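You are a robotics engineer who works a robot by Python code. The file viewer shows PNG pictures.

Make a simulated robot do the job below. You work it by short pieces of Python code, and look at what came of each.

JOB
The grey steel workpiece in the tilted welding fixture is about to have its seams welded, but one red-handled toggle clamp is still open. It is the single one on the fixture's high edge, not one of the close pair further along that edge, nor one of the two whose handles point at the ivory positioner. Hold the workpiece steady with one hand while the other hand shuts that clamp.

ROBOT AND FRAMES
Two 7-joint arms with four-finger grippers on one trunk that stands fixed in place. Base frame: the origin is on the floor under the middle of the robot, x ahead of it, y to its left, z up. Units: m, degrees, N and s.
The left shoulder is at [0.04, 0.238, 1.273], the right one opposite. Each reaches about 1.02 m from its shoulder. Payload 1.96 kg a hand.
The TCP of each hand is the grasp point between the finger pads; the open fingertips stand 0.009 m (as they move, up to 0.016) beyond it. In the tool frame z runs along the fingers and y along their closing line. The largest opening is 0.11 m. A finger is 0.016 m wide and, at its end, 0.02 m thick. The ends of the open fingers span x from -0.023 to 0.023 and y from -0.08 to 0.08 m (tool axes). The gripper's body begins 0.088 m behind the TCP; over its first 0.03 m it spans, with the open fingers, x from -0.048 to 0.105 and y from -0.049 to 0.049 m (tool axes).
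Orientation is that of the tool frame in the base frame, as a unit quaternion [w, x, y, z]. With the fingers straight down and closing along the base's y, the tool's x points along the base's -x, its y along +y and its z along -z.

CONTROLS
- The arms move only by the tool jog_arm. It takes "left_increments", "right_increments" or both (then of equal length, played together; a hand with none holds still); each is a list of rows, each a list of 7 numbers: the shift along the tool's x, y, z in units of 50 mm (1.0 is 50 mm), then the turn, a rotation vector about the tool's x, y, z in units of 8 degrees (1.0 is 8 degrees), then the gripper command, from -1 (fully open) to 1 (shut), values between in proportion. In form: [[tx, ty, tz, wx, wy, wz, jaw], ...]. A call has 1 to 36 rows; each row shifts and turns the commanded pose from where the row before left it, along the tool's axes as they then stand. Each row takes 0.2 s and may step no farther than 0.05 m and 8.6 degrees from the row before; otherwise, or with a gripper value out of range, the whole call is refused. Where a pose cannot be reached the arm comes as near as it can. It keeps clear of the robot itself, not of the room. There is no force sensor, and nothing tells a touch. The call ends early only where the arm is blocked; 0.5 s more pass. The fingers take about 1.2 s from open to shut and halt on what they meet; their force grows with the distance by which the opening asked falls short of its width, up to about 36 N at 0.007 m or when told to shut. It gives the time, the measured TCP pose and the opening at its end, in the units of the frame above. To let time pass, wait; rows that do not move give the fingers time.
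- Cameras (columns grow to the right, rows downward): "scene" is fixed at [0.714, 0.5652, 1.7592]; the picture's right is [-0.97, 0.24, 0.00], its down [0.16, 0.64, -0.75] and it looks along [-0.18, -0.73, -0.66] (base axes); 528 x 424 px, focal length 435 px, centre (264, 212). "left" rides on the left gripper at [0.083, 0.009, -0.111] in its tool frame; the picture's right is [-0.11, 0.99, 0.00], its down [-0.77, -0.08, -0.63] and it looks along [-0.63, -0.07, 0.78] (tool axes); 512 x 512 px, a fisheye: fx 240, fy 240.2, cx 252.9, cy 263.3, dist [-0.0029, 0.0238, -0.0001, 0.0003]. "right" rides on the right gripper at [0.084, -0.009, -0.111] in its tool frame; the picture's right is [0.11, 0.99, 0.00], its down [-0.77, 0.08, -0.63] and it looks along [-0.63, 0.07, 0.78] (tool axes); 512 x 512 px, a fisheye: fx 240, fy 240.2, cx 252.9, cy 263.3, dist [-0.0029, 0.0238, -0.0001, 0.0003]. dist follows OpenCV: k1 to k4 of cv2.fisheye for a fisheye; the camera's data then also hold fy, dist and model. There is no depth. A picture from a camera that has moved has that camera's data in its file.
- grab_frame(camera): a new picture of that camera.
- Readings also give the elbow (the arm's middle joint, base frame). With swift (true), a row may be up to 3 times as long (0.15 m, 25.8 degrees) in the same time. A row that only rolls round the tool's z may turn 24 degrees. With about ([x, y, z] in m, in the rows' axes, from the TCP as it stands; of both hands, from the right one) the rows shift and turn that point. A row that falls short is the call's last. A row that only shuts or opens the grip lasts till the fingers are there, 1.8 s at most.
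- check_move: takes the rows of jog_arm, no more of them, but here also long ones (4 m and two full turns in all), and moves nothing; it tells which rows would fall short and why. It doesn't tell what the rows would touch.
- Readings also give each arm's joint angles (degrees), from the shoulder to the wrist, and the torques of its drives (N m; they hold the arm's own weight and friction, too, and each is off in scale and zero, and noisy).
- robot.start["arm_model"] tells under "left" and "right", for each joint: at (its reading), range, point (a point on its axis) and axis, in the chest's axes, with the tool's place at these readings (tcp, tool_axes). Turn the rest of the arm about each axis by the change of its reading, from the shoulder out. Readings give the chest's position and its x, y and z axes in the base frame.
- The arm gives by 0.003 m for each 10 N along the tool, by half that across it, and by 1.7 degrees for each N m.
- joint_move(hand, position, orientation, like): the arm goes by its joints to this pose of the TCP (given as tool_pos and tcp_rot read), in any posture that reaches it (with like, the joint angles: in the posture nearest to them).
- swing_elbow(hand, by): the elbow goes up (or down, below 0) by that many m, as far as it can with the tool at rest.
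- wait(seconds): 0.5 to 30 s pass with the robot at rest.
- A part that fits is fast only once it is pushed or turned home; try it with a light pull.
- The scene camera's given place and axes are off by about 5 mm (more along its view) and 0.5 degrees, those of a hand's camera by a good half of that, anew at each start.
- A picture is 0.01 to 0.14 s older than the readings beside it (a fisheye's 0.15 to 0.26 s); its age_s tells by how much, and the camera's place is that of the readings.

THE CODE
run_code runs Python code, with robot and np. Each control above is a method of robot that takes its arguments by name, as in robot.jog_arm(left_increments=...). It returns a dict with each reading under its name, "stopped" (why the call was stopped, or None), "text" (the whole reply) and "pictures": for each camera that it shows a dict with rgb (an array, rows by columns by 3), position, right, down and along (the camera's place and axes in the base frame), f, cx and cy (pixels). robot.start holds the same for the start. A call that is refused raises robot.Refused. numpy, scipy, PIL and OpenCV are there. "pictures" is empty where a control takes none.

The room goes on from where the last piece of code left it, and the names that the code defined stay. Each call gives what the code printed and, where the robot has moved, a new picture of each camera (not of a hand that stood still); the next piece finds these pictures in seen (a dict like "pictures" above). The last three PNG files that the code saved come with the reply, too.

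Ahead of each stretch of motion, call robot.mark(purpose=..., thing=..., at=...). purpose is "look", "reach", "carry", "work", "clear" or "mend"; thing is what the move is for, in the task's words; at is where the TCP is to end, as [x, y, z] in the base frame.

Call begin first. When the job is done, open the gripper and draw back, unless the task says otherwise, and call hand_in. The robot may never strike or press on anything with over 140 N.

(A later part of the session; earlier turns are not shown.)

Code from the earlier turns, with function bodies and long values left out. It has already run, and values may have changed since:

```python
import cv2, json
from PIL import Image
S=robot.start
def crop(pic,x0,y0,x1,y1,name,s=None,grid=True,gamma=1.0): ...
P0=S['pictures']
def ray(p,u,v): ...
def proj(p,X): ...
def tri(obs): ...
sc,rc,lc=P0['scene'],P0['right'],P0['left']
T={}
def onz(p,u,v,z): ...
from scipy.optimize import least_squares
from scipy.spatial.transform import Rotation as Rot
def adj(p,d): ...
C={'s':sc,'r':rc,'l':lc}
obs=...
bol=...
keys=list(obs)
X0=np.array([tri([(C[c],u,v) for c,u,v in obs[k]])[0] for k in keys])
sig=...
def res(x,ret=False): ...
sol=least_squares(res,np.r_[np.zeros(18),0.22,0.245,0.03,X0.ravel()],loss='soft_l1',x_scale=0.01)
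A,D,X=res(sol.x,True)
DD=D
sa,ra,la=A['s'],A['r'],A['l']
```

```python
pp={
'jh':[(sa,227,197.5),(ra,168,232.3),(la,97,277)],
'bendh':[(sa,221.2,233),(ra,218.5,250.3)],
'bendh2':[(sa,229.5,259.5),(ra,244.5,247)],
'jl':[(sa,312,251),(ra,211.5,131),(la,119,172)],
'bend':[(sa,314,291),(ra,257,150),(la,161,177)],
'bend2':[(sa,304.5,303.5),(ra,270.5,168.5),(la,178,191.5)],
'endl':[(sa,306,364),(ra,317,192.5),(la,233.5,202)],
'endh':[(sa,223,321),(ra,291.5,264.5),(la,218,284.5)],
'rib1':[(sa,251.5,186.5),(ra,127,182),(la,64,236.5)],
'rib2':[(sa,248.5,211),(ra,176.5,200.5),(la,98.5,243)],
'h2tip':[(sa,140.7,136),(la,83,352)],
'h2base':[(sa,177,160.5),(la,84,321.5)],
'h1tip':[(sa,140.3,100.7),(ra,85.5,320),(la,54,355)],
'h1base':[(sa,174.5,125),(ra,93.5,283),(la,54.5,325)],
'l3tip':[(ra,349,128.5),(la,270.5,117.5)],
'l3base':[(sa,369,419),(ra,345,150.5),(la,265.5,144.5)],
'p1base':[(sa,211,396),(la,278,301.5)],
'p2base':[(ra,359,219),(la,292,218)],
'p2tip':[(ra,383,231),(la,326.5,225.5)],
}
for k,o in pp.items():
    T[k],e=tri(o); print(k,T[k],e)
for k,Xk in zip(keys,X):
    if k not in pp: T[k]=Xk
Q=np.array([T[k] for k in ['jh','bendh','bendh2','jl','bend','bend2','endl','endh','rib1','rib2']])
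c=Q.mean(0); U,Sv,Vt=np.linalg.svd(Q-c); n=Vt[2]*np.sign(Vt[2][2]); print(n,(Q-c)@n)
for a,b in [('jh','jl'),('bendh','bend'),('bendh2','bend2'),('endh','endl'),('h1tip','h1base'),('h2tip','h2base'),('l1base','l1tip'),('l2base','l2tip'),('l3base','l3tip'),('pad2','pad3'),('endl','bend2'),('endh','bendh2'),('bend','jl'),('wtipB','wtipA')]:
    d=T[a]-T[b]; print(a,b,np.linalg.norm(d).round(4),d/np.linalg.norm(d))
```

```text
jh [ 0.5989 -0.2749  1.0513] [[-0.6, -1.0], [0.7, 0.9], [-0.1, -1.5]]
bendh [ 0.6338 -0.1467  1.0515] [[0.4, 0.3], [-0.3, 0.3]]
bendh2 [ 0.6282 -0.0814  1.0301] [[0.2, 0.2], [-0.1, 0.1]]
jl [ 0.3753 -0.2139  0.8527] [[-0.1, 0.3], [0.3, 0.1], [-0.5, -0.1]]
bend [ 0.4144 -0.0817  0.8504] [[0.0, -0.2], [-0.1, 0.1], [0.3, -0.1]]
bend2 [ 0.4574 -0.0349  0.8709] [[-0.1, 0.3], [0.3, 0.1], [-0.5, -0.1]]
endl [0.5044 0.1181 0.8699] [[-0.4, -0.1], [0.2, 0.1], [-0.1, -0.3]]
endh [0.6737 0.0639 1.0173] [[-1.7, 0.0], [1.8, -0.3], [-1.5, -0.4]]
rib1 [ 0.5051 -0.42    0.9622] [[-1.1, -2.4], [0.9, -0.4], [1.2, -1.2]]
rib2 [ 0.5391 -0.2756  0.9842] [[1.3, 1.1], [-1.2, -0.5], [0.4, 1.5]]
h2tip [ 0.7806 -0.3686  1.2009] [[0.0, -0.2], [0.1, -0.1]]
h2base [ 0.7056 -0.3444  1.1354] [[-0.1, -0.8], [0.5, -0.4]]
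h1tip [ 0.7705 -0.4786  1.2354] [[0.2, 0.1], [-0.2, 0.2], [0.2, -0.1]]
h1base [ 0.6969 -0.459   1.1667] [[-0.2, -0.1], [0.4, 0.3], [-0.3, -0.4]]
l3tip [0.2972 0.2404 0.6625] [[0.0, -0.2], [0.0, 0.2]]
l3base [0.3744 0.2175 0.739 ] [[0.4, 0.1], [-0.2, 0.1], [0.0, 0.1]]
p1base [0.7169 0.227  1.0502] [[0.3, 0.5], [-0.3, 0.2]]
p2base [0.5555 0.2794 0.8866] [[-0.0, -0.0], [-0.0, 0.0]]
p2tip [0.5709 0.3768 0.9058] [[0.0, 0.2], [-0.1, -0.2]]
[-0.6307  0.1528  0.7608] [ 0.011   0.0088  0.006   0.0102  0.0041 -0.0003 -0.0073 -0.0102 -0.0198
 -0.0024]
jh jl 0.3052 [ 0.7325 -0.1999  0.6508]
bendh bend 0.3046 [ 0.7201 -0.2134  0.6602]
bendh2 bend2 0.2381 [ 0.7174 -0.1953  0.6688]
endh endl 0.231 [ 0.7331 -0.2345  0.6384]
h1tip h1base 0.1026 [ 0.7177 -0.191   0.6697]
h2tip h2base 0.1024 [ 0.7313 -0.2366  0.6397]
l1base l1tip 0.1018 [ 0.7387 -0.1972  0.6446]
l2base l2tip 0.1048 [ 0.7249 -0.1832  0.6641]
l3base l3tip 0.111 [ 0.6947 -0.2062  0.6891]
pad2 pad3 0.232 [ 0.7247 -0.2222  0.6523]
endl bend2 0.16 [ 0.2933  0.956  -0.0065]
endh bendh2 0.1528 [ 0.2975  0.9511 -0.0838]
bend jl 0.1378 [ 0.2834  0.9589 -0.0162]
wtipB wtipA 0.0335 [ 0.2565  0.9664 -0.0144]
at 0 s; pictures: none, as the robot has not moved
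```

```python
yaw=np.radians(-16.2); tilt=np.radians(41)
fs=np.array([np.cos(tilt)*np.cos(yaw),np.cos(tilt)*np.sin(yaw),np.sin(tilt)]); fu=np.array([-np.sin(yaw),np.cos(yaw),0]); fn=np.cross(fs,fu)
F=np.array([fs,fu,fn]).T; O=(T['wtipA']+T['wtipB'])/2
toF=lambda X:(np.array(X)-O)@F
frF=lambda x:O+F@np.array(x)
for k in T: print(k,(toF(T[k])*1000).round(0))
def ortho(p,u0,s0,s1,n0,n1,name,res=0.00025,gamma=0.6):
    ss=np.arange(s0,s1,res); nn=np.arange(n1,n0,-res)
    Sg,Ng=np.meshgrid(ss,nn)
    W=O+Sg[...,None]*fs+u0*fu+Ng[...,None]*fn
    d=W-p['position']; cx_,cy_,cz_=d@p['right'],d@p['down'],d@p['along']
    if p.get('model')=='fisheye':
        r=np.hypot(cx_,cy_); t=np.arctan2(r,cz_); k=p['dist']; td=t*(1+k[0]*t**2+k[1]*t**4+k[2]*t**6+k[3]*t**8)
        mx=p['cx']+p['f']*td*cx_/r; my=p['cy']+p['fy']*td*cy_/r
    else: mx=p['cx']+p['f']*cx_/cz_; my=p['cy']+p['f']*cy_/cz_
    im=cv2.remap((255*(p['rgb']/255.)**gamma).astype(np.uint8),mx.astype(np.float32),my.astype(np.float32),cv2.INTER_CUBIC)
    for s in np.arange(np.ceil(s0*50)/50,s1,0.02):
        x=int((s-s0)/res); cv2.line(im,(x,0),(x,8),(255,255,0),1); cv2.putText(im,'%d'%round(s*1000),(x-10,20),cv2.FONT_HERSHEY_SIMPLEX,0.4,(255,255,0),1)
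        for n_ in np.arange(np.ceil(n0*50)/50,n1,0.02): cv2.circle(im,(x,int((n1-n_)/res)),1,(0,255,255),-1)
    for n_ in np.arange(np.ceil(n0*50)/50,n1,0.02):
        y=int((n1-n_)/res); cv2.putText(im,'%d'%round(n_*1000),(4,y+4),cv2.FONT_HERSHEY_SIMPLEX,0.4,(255,255,0),1)
    Image.fromarray(im).save(name)
ortho(sa,0.008,-0.06,0.2,-0.06,0.18,'a.png')
ortho(sa,toF(T['h2tip'])[1]+0.0,-0.2,0.08,-0.1,0.1,'b.png')
ortho(ra,0.003,-0.06,0.2,-0.06,0.18,'c.png')
```

```text
htip [114.   8. 137.]
hbase [64.  2. 51.]
pad [20. 10. 97.]
armend [ 39.   7. 105.]
wtipA [  0. -17.  -0.]
wtipB [-0. 17.  0.]
pad2 [-71.  -2.   5.]
red [-202. -205.   20.]
h1tip [ 241. -546.   25.]
h2tip [ 202. -438.   13.]
h2base [ 100. -435.   15.]
h1base [ 138. -548.   23.]
l1tip [-627. -547.   31.]
l2tip [-628. -439.   12.]
l3tip [-630.   12.   23.]
l3base [-519.   12.   28.]
post [-238. -370.   22.]
pad3 [-303.    0.    6.]
rodlow [-311. -208.   31.]
rodhi [ -80. -207.   37.]
jh [ -47. -398.   32.]
bendh [ -49. -266.   33.]
bendh2 [ -81. -204.   33.]
jl [-353. -402.   34.]
bend [-354. -264.   32.]
bend2 [-319. -207.   29.]
endl [-318.  -47.   26.]
endh [-87. -52.  21.]
rib1 [-143. -564.   -3.]
rib2 [-135. -416.   19.]
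p1base [-68. 117.  48.]
p2base [-304.  122.   36.]
p2tip [-300.  220.   59.]
l1base [-525. -545.   29.]
l2base [-524. -436.   13.]
pad4 [-382. -549.  -35.]
pin [-445. -304.  -24.]
hole [-261. -115.  -13.]
corner [-1005.  -904.  -541.]
at 0 s; pictures: a.png, b.png, c.png
```

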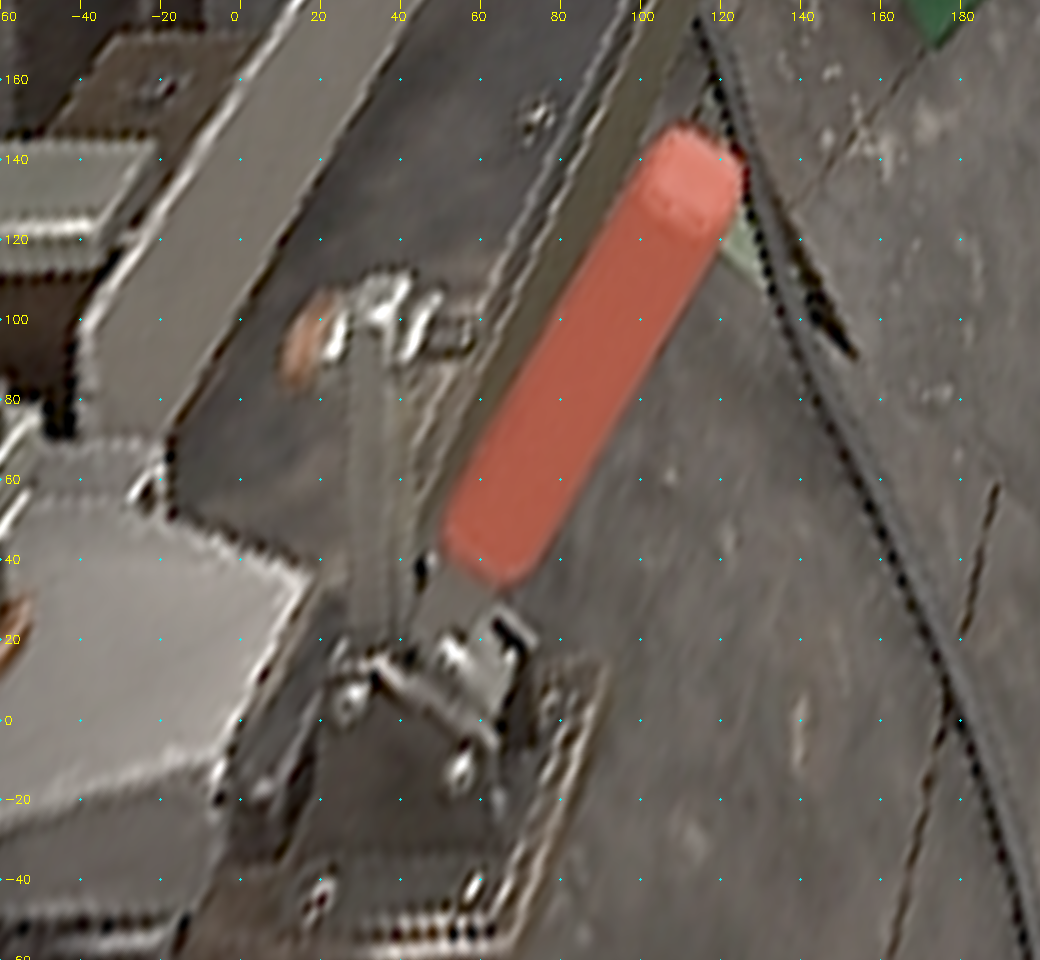

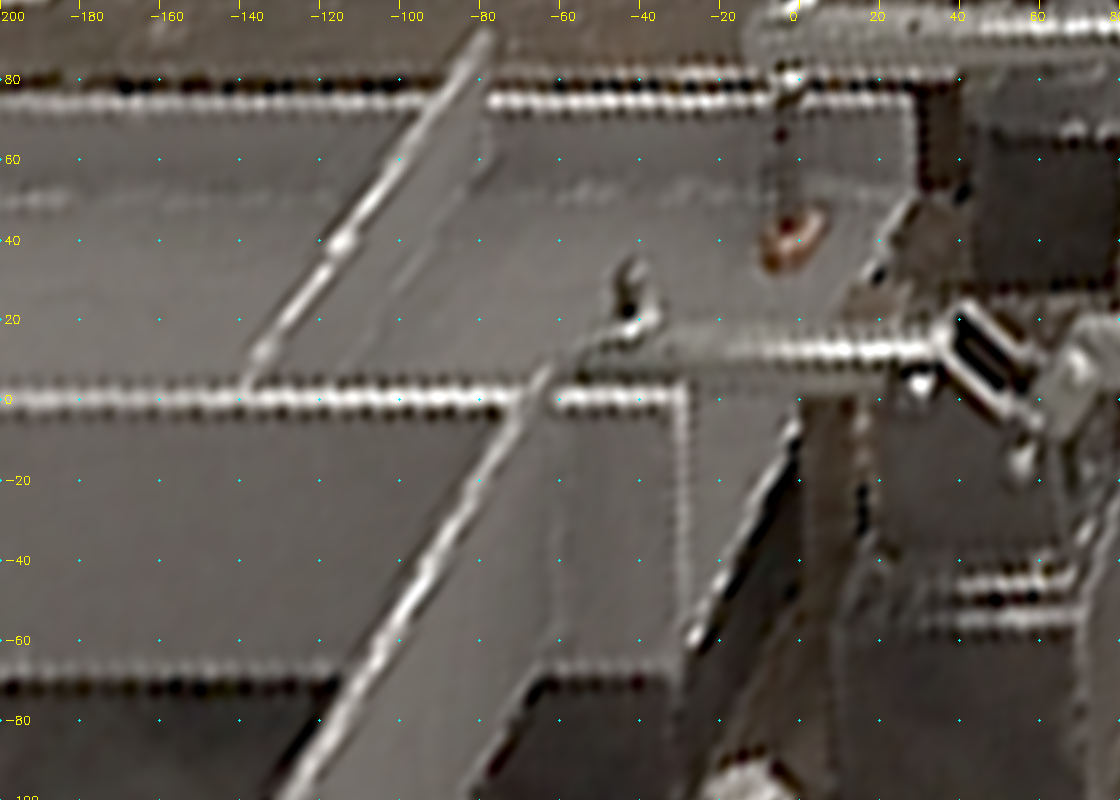

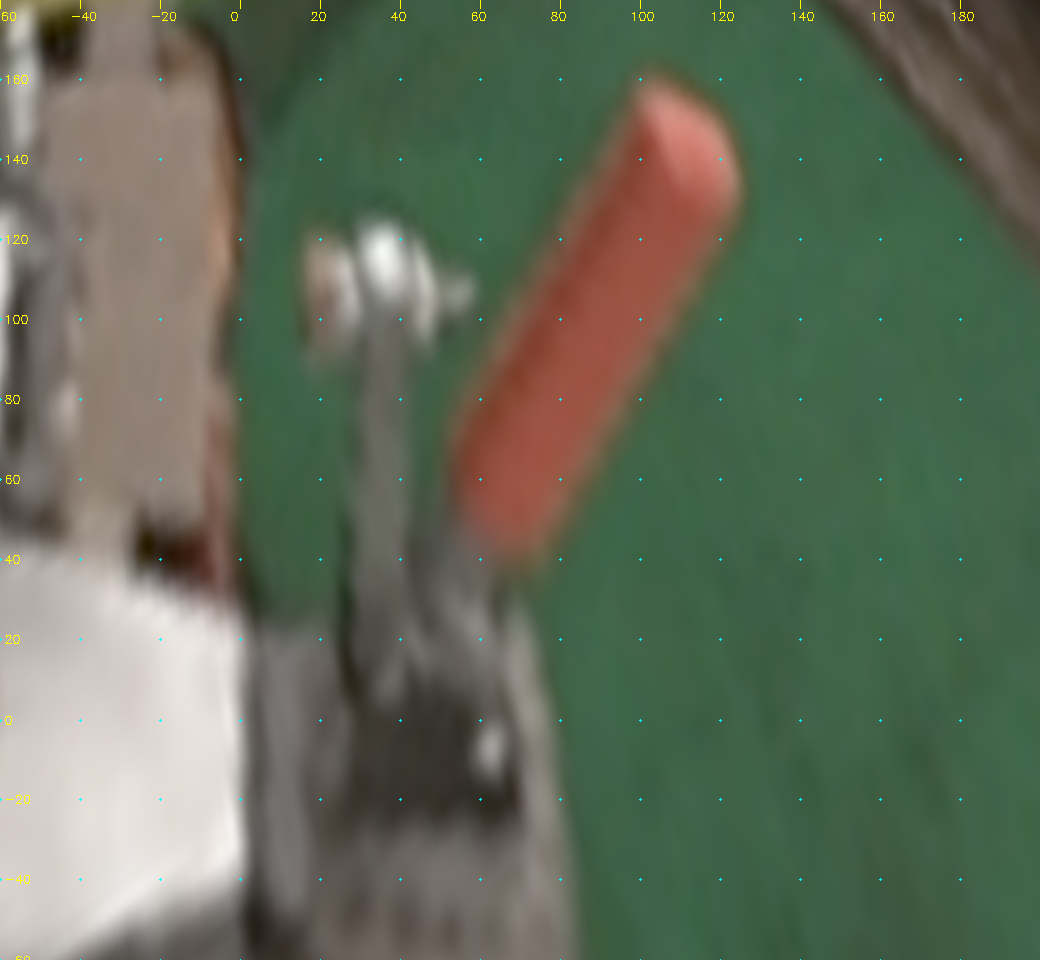

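```python
crop(P0['right'],220,150,320,270,'a.png',9,gamma=0.55)
crop(P0['left'],140,180,240,300,'b.png',9,gamma=0.55)
crop(P0['scene'],330,0,528,250,'c.png',4,gamma=0.8)
for k,o in {'barA':[(sa,232,305.5),(ra,274,245.5),(la,196.5,267)],'barB':[(sa,258,319.5),(ra,281,220),(la,200.5,240.3)],'barC':[(sa,229.5,313),(ra,280,247.5),(la,203,268.5)],'chanA':[(sa,274.5,299),(ra,264.5,197.5),(la,177.5,221.5)],'chanB':[(sa,272,355),(ra,305,216),(la,225.5,230.5)],'bolt':[(sa,235,301.5),(ra,265,234)]}.items():
    Xk,e=tri(o); print(k,(toF(Xk)*1000).round(),e)
```

```text
barA [-121. -117.    1.] [[-0.4, 0.3], [0.6, -0.5], [-0.6, 0.3]]
barB [-199. -119.   -2.] [[-0.3, 0.2], [0.4, 0.0], [-0.5, -0.2]]
barC [-121.  -98.   -2.] [[0.4, 0.6], [-0.0, 0.1], [-0.4, 0.2]]
chanA [-238. -192.    8.] [[-0.2, -0.1], [0.1, -0.3], [0.1, 0.1]]
chanB [-241.  -52.   -2.] [[-0.8, -1.1], [-0.0, 0.1], [0.8, -0.7]]
bolt [-144. -149.  -18.] [[0.4, 0.3], [-0.2, 0.2]]
at 0 s; pictures: a.png, b.png, c.png
```

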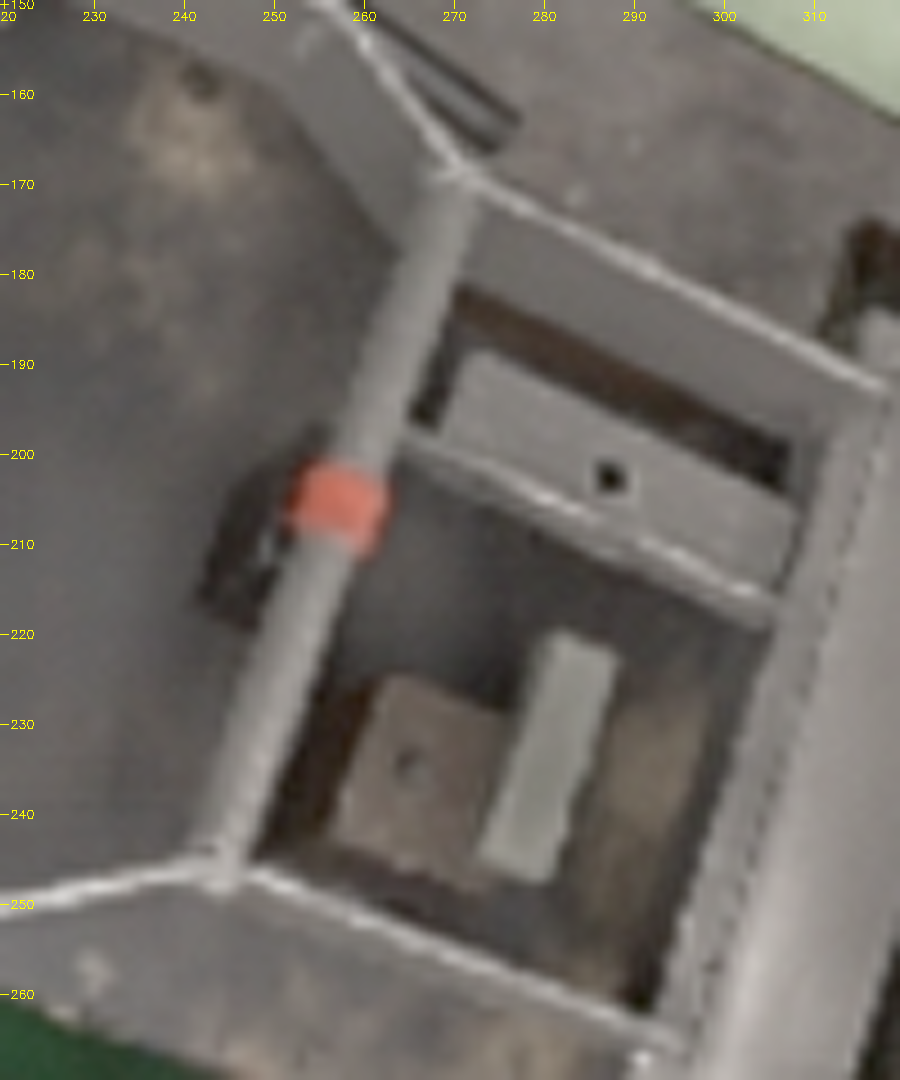

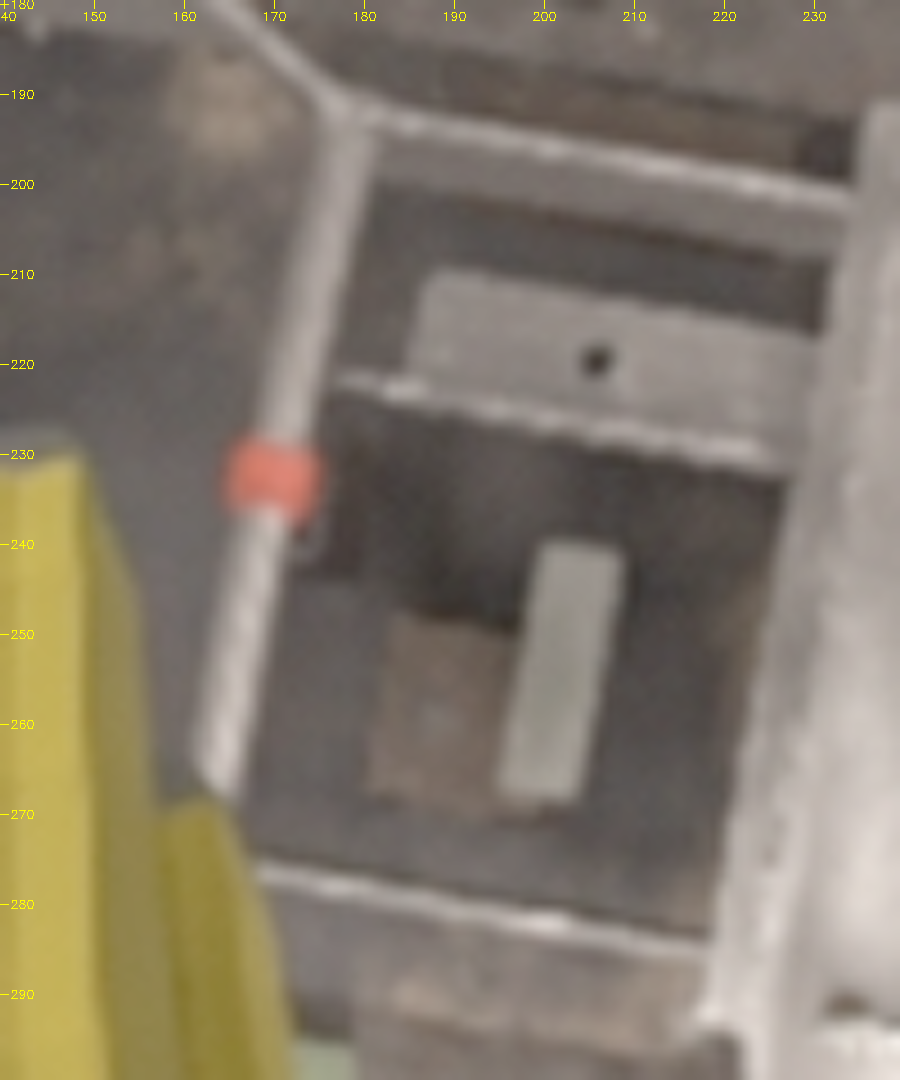

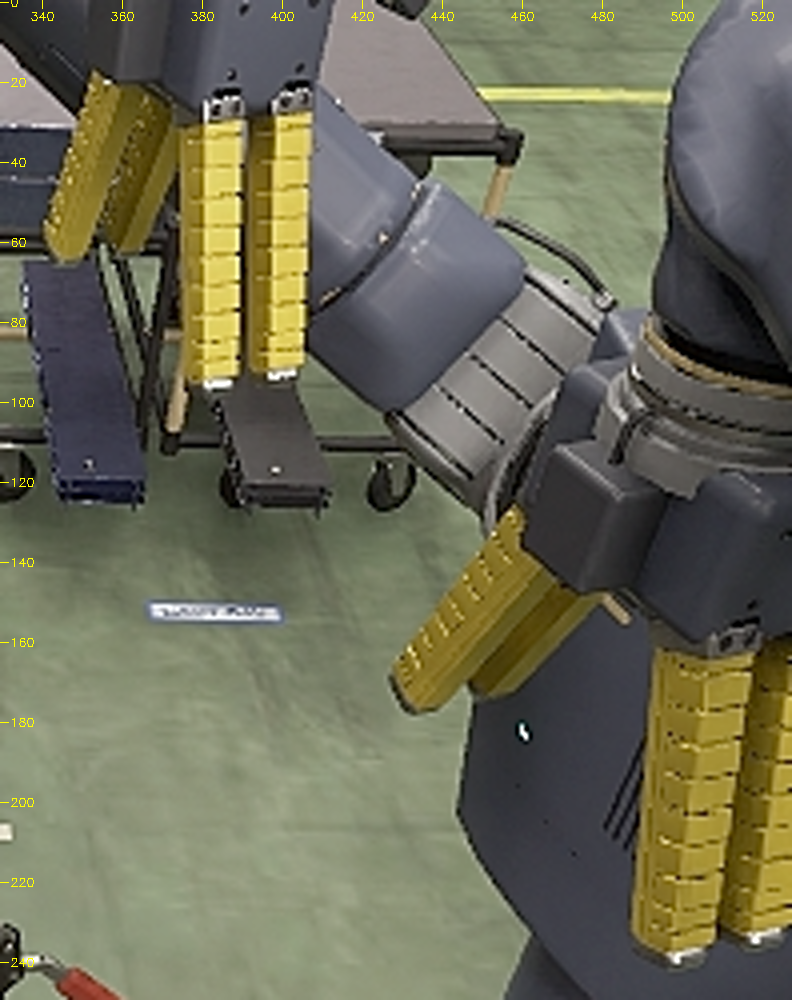

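```python
from scipy.spatial.transform import Slerp
def qR(q): return Rot.from_quat([q[1],q[2],q[3],q[0]]).as_matrix()
cmd={h:(np.array(S[h+'_tool_pos']),qR(S[h+'_tcp_rot'])) for h in ('left','right')}
def rows_from(start,poses,jaws):
    p,R=start; out=[]
    for (p2,R2),j in zip(poses,jaws):
        out.append([*(R.T@(p2-p)/0.05),*(np.degrees(Rot.from_matrix(R.T@R2).as_rotvec())/8),float(j)]); p,R=p2,R2
    return [[float(x) for x in r] for r in out]
def ease(n): 
    t=np.arange(1,n+1)/n; return t*t*(3-2*t)
def bez(ps,t):
    ps=[np.array(p) for p in ps]
    while len(ps)>1: ps=[a*(1-t)+b*t for a,b in zip(ps[:-1],ps[1:])]
    return ps[0]
def path(start,end,n,via=()):
    sl=Slerp([0,1],Rot.from_matrix([start[1],end[1]]))
    return [(bez([start[0],*via,end[0]],t),sl(min(1,t)).as_matrix()) for t in ease(n)]
def Rtool(phi):
    a=np.radians(phi); z=np.sin(a)*fs-np.cos(a)*fn; return np.array([np.cross(fu,z),fu,z]).T
mm=lambda *x: frF(np.array(x)/1000)
preR=(mm(-150,-205,19+85),Rtool(0)); preL=(mm(58,8,190),Rtool(3))
print(preR[0],preL[0])
N=18
pR=path(cmd['right'],preR,N,via=[mm(-150,-205,230)]); pL=path(cmd['left'],preL,N)
rR=rows_from(cmd['right'],pR,np.linspace(-1,-0.1,N)); rL=rows_from(cmd['left'],pL,np.minimum(1,np.linspace(-0.85,1.5,N)))
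print(np.linalg.norm(np.array(rR)[:,:3],axis=1).max(),np.linalg.norm(np.array(rL)[:,:3],axis=1).max())
# whole sequence check
restR=rows_from(preR,[(mm(-150,-205,17),Rtool(0))],[-0.1])
restL=rows_from(preL,[(mm(70,8,143),Rtool(3)),(mm(130,8,110),Rtool(3)),(mm(172,8,35),Rtool(3))],[1,1,1])
r=robot.check_move(left_increments=rL+restL,right_increments=rR+restR+[[0,0,0,0,0,0,1]]*2)
print(r['text'])
```

```text
[ 0.533  -0.0544  1.0386] [0.689  0.1221 1.2399]
0.789587093674846 0.6646549331866232
every row is in reach
at 0 s; pictures: scene
```

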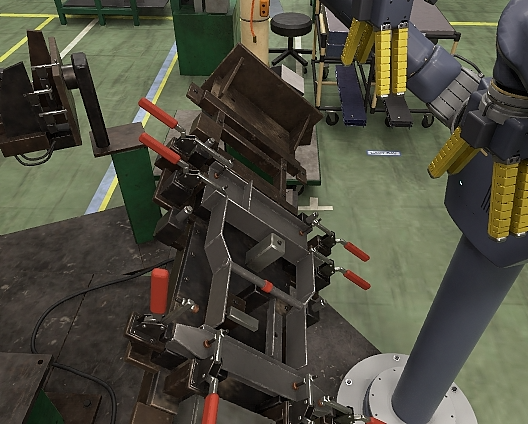

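```python
robot.mark(purpose="reach",thing="grey steel workpiece's crossbar (right hand) and the open toggle clamp's handle (left hand)",at=[float(x) for x in preR[0]])
r=robot.jog_arm(left_increments=rL,right_increments=rR)
print(r['text'])
cmd['left']=preL; cmd['right']=preR
def rep(r):
    for h in ('left','right'):
        p=np.array(r[h+'_tool_pos']); R=qR(r[h+'_tcp_rot'])
        print(h,'F',(toF(p)*1000).round(1),'err',((toF(p)-toF(cmd[h][0]))*1000).round(1),'rot',np.degrees(Rot.from_matrix(cmd[h][1].T@R).as_rotvec()).round(2),'w',r[h+'_grip_width'],'tq',r[h+'_joint torques'])
rep(r); r1=r
```

```text
time: 4.1
left_tool_pos: [0.6881, 0.1232, 1.2405]
left_tcp_rot: [0.37, 0.129, 0.919, -0.05]
left_grip_width: 0.0
left_joint angles: [99.2, 37.0, -82.2, 108.6, -142.4, 90.8, -148.6]
left_joint torques: [28.11, -2.52, 11.8, -1.22, -0.78, -0.79, 0.35]
left_elbow: [0.4061, 0.4784, 1.3385]
right_tool_pos: [0.5333, -0.0526, 1.0394]
right_tcp_rot: [0.349, 0.129, 0.927, -0.05]
right_grip_width: 0.0608
right_joint angles: [105.8, 12.3, -118.3, 126.7, -158.4, 108.4, -79.1]
right_joint torques: [27.29, 0.27, 10.03, -0.03, -0.37, 0.38, -0.01]
right_elbow: [0.4667, -0.3003, 1.3782]
left joints allow a turn about the tool's z of: [60.0, -340.0]
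right joints allow a turn about the tool's z of: [260.0, -130.0]
chest position: [-0.0002, 0.0001, 1.2731]
chest axes: [[1.0, 0.0001, 0.0], [-0.0001, 1.0, -0.0001], [0.0, 0.0001, 1.0]]
left F [ 57.5   8.8 191.2] err [-0.5  0.8  1.2] rot [-0.36  0.17 -0.08] w 0.0 tq [28.11, -2.52, 11.8, -1.22, -0.78, -0.79, 0.35]
right F [-149.6 -203.2  104.8] err [0.4 1.8 0.8] rot [-0.08 -0.28 -0.32] w 0.0608 tq [27.29, 0.27, 10.03, -0.03, -0.37, 0.38, -0.01]
at 4 s; pictures: scene, right, left
```

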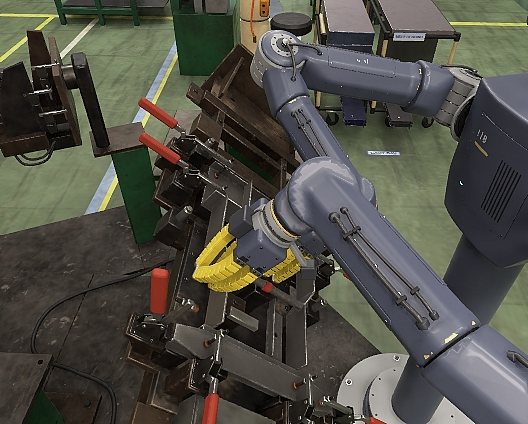

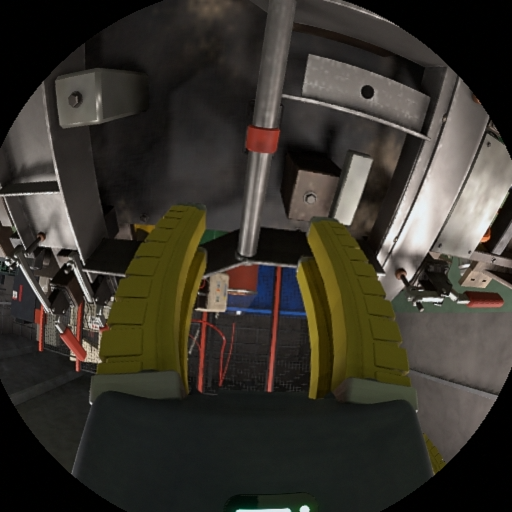

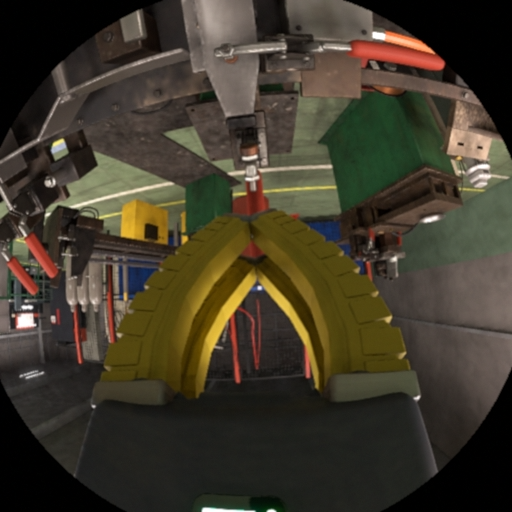

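```python
P1=dict(seen)
s1,r1c,l1c=adj(P1['scene'],DD['s']),adj(P1['right'],DD['r']),adj(P1['left'],DD['l'])
def show(p,x0,y0,x1,y1,name,s,pts,gamma=0.7):
    crop(p,x0,y0,x1,y1,name,s,gamma=gamma); im=np.array(Image.open(name))
    for X_ in pts:
        u,v=proj(p,X_); cv2.circle(im,(int((u-x0+.5)*s),int((v-y0+.5)*s)),3,(0,255,255),-1)
    Image.fromarray(im).save(name)
tl=np.array(r1['left_tool_pos']); Rl=qR(r1['left_tcp_rot'])
show(l1c,190,90,320,300,'a.png',5,[T['htip'],T['pad'],T['wtipA'],T['wtipB'],tl,tl+Rl@[0.023,0,0.009],tl+Rl@[-0.023,0,0.009],mm(62,8,42),mm(59,8,-10)])
show(r1c,150,0,370,290,'b.png',4,[mm(s,-205,19) for s in (-300,-250,-202,-150,-100)])
show(s1,120,215,280,365,'c.png',7,[tl,tl+Rl@[0.023,0,0.009],tl+Rl@[-0.023,0,0.009]])
```

```text
at 4 s; pictures: a.png, b.png, c.png
```

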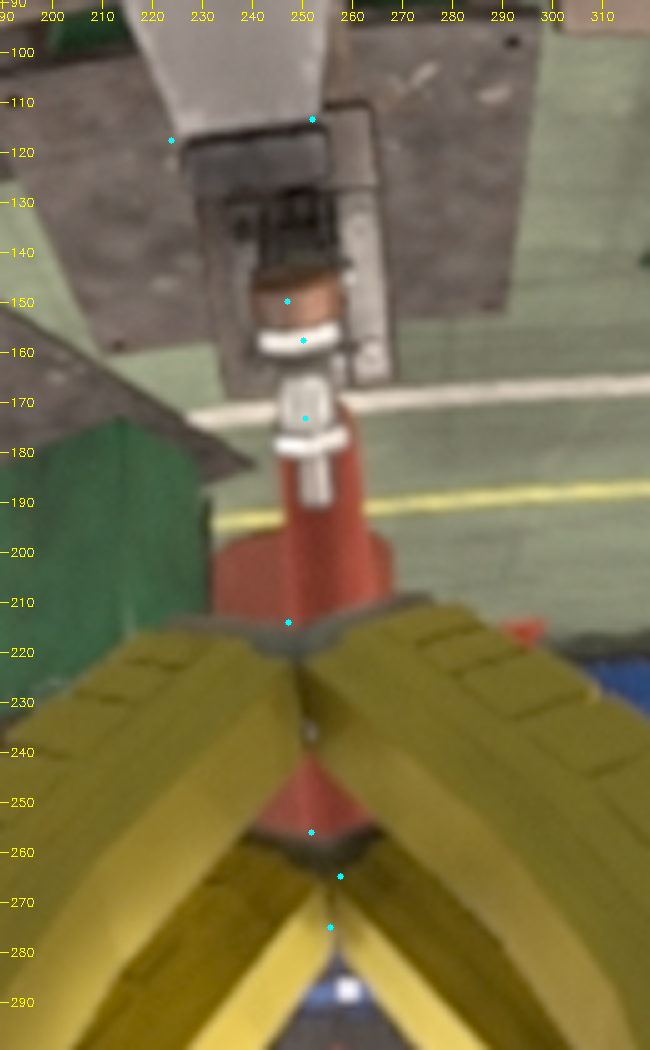

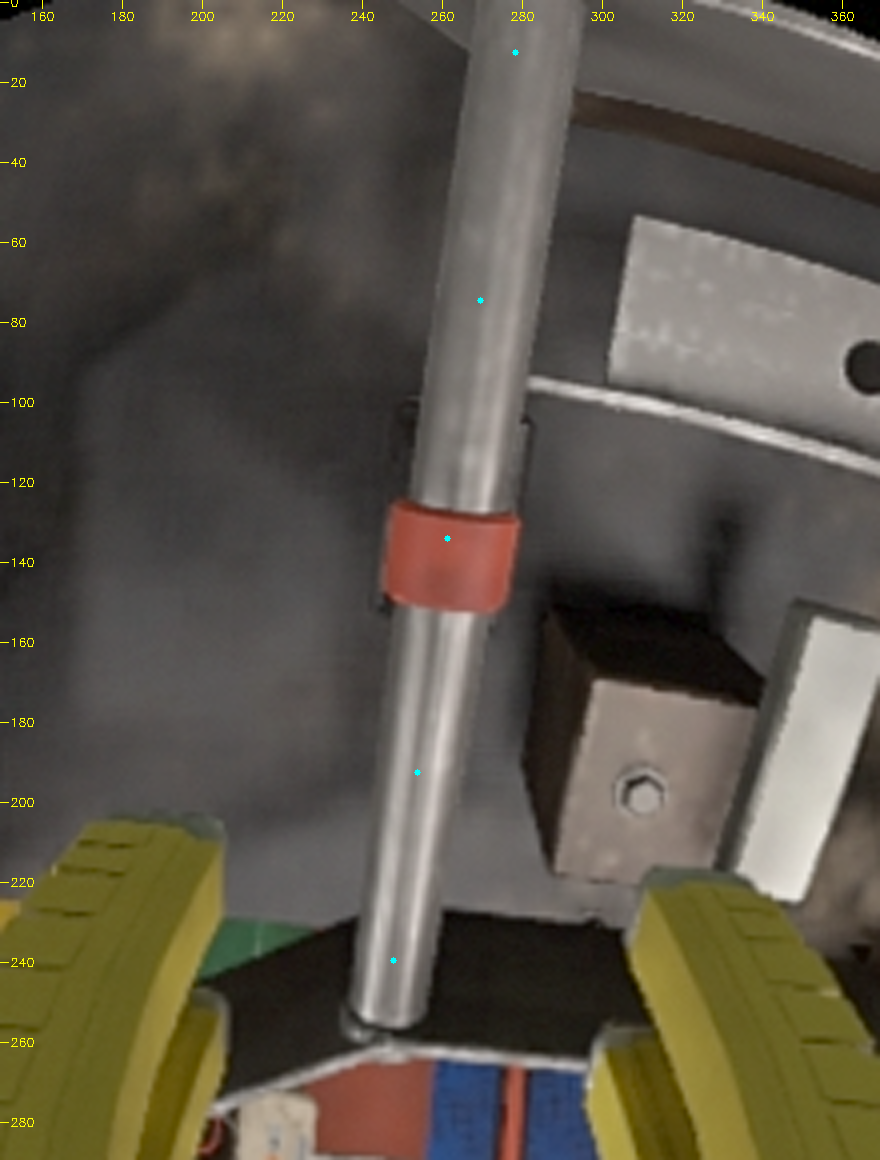

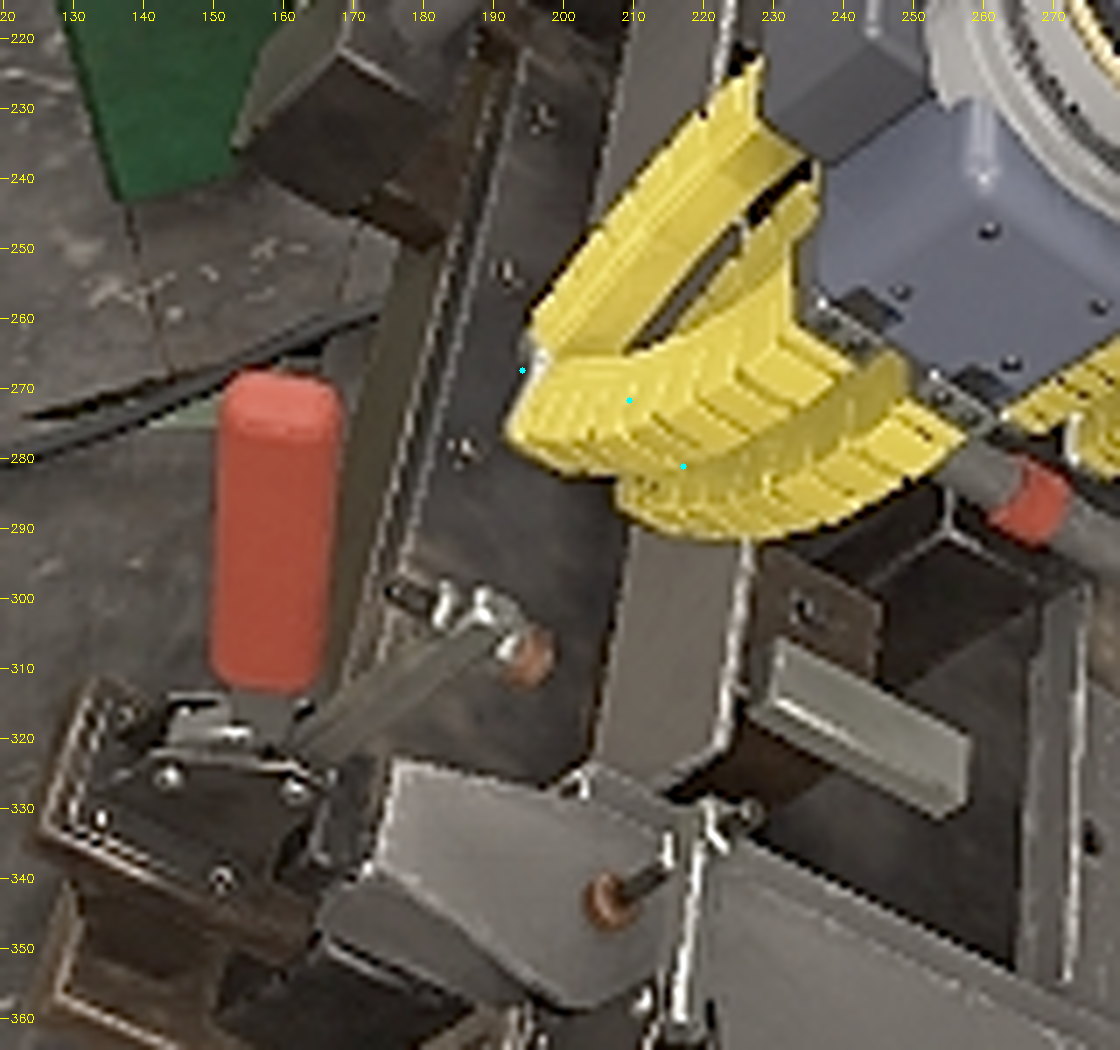

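```python
Xk,e=tri([(sa,267,285.5),(r1c,262,138.5),(la,169.8,232.7),(ra,257.3,205.8)]); print((toF(Xk)*1000).round(1),e)
gR=(mm(-148,-205.5,18),Rtool(0))
n=8
rows=rows_from(cmd['right'],path(cmd['right'],gR,n),np.linspace(-0.1,0.1,n))+[[0,0,0,0,0,0,1]]
robot.mark(purpose="reach",thing="grey steel workpiece: grip its crossbar to hold it steady",at=[float(x) for x in gR[0]])
r=robot.jog_arm(right_increments=rows); cmd['right']=gR
print(r['stopped'],r['time']); rep(r); r2=r
```

```text
[-200.9 -204.6   22. ] [[-0.2, -0.4], [-0.1, -2.5], [-0.2, 0.3], [0.5, 0.3]]
None 6.7
left F [ 57.6   8.3 191.2] err [-0.4  0.3  1.2] rot [-0.16  0.12  0.11] w 0.0 tq [28.32, -2.34, 11.46, -1.65, -0.69, -0.65, 0.32]
right F [-146.4 -204.6   15.3] err [ 1.6  0.9 -2.7] rot [ 0.05 -0.16 -0.01] w 0.0152 tq [28.95, -1.03, 11.57, 0.46, -0.84, -0.17, -0.03]
at 7 s; pictures: scene, right
```

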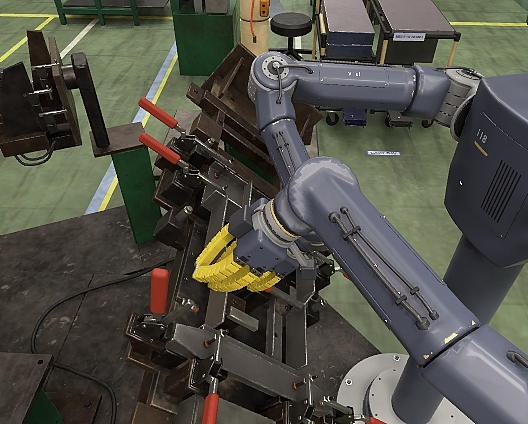

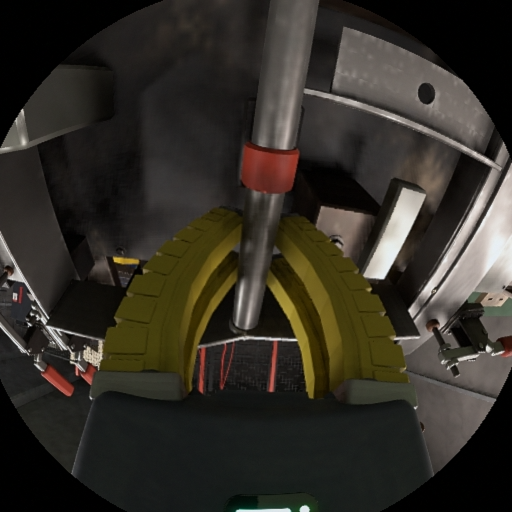

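```python
P2=dict(seen)
a=P0['scene']['rgb'].astype(float); b=P2['scene']['rgb'].astype(float)
d=np.clip(np.abs(a-b).mean(2)*4,0,255).astype(np.uint8)
Image.fromarray(cv2.resize(d,None,fx=2,fy=2,interpolation=cv2.INTER_NEAREST)).save('a.png')
crop(P2['right'],170,130,350,350,'b.png',5,gamma=0.6)
```

```text
at 7 s; pictures: a.png, b.png
```

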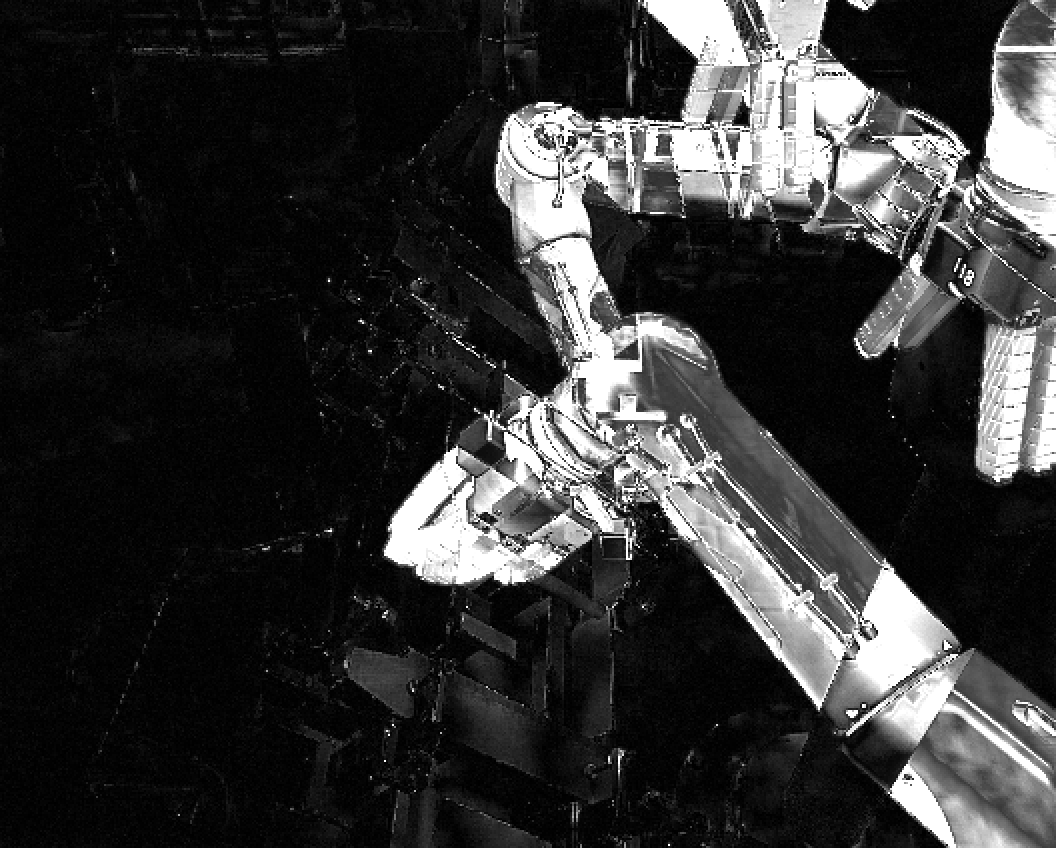

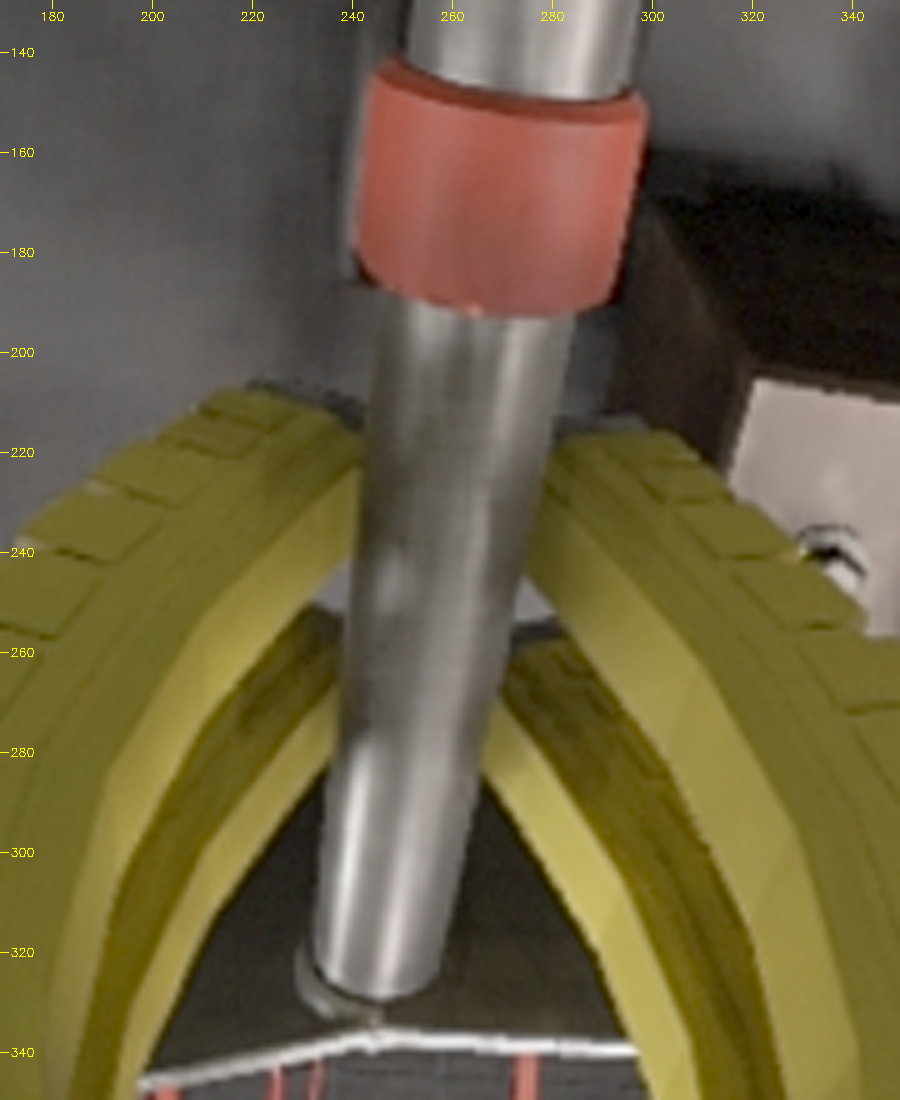

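```python
def arcpose(th,phi,a=138,b=34,u=8.5):
    t=np.radians(th); f=np.radians(phi)
    c=np.array([59,-10])+a*np.array([np.cos(t),np.sin(t)])+b*np.array([-np.sin(t),np.cos(t)])
    p=c-23*np.array([np.cos(f),np.sin(f)])-10*np.array([np.sin(f),-np.cos(f)])
    return (mm(p[0],u,p[1]),Rtool(phi))
app=[(mm(58,8,183),Rtool(3)),(mm(59,8.2,169),Rtool(3)),(mm(61,8.4,153),Rtool(3)),(mm(65,8.5,142),Rtool(3))]
ths=[60.5,56,50.5,44.5,38.5,32.5,26.5,21,16,11.5,7.5,4,1,-1,-2]
arc=[arcpose(t,np.interp(t,[0,60],[-4,3])) for t in ths]
for p,_ in app+arc: print((toF(p)*1000).round(1),end=' ')
rows=rows_from(cmd['left'],app+arc,[1]*(len(app)+len(arc)))
ck=robot.check_move(left_increments=rows); print(ck['text'])
if 'every row is in reach' in ck['text']:
    robot.mark(purpose="work",thing="shut the open red-handled toggle clamp while the right hand holds the workpiece",at=[float(x) for x in arc[-1][0]])
    r=robot.jog_arm(left_increments=rows); cmd['left']=arc[-1]
    print(r['stopped'],r['time']); rep(r); r3=r
```

```text
[ 58.   8. 183.] [ 59.    8.2 169. ] [ 61.    8.4 153. ] [ 65.    8.5 142. ] [ 73.9   8.5 135.6] [ 84.6   8.5 132.4] [ 97.2   8.5 127.3] [110.4   8.5 120.5] [122.7   8.5 112.3] [134.2   8.5 102.9] [144.5   8.5  92.4] [152.9   8.5  81.8] [159.7   8.5  71.6] [164.9   8.5  61.9] [169.    8.5  53. ] [172.    8.5  44.9] [174.1   8.5  37.9] [175.3   8.5  33.2] [175.9   8.5  30.7] every row is in reach
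None 10.9
left F [175.1   9.5  43.9] err [-0.8  1.  13.2] rot [-0.24  0.04 -0.12] w 0.0079 tq [25.27, -4.87, 6.06, -2.84, -1.51, -3.8, 0.36]
right F [-146.5 -204.6   15.4] err [ 1.5  0.9 -2.6] rot [ 0.27 -0.3   0.29] w 0.0145 tq [30.69, -2.84, 12.72, 1.77, -0.85, -0.02, -0.06]
at 11 s; pictures: scene, left
```

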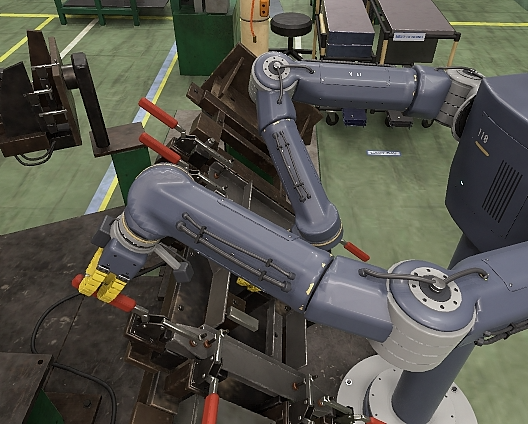

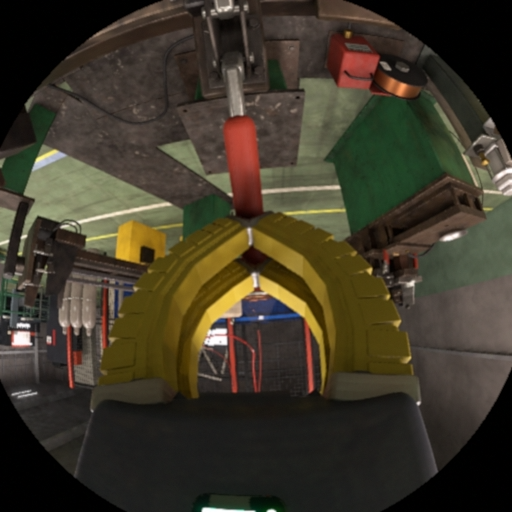

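```python
P3=dict(seen)
s3=adj(P3['scene'],DD['s'])
ortho(s3,0.008,-0.09,0.24,-0.06,0.12,'a.png',res=0.0003)
crop(P3['scene'],60,240,240,385,'b.png',6,gamma=0.7)
crop(P3['left'],150,0,350,310,'c.png',3,gamma=0.6)
```

```text
at 11 s; pictures: a.png, b.png, c.png
```

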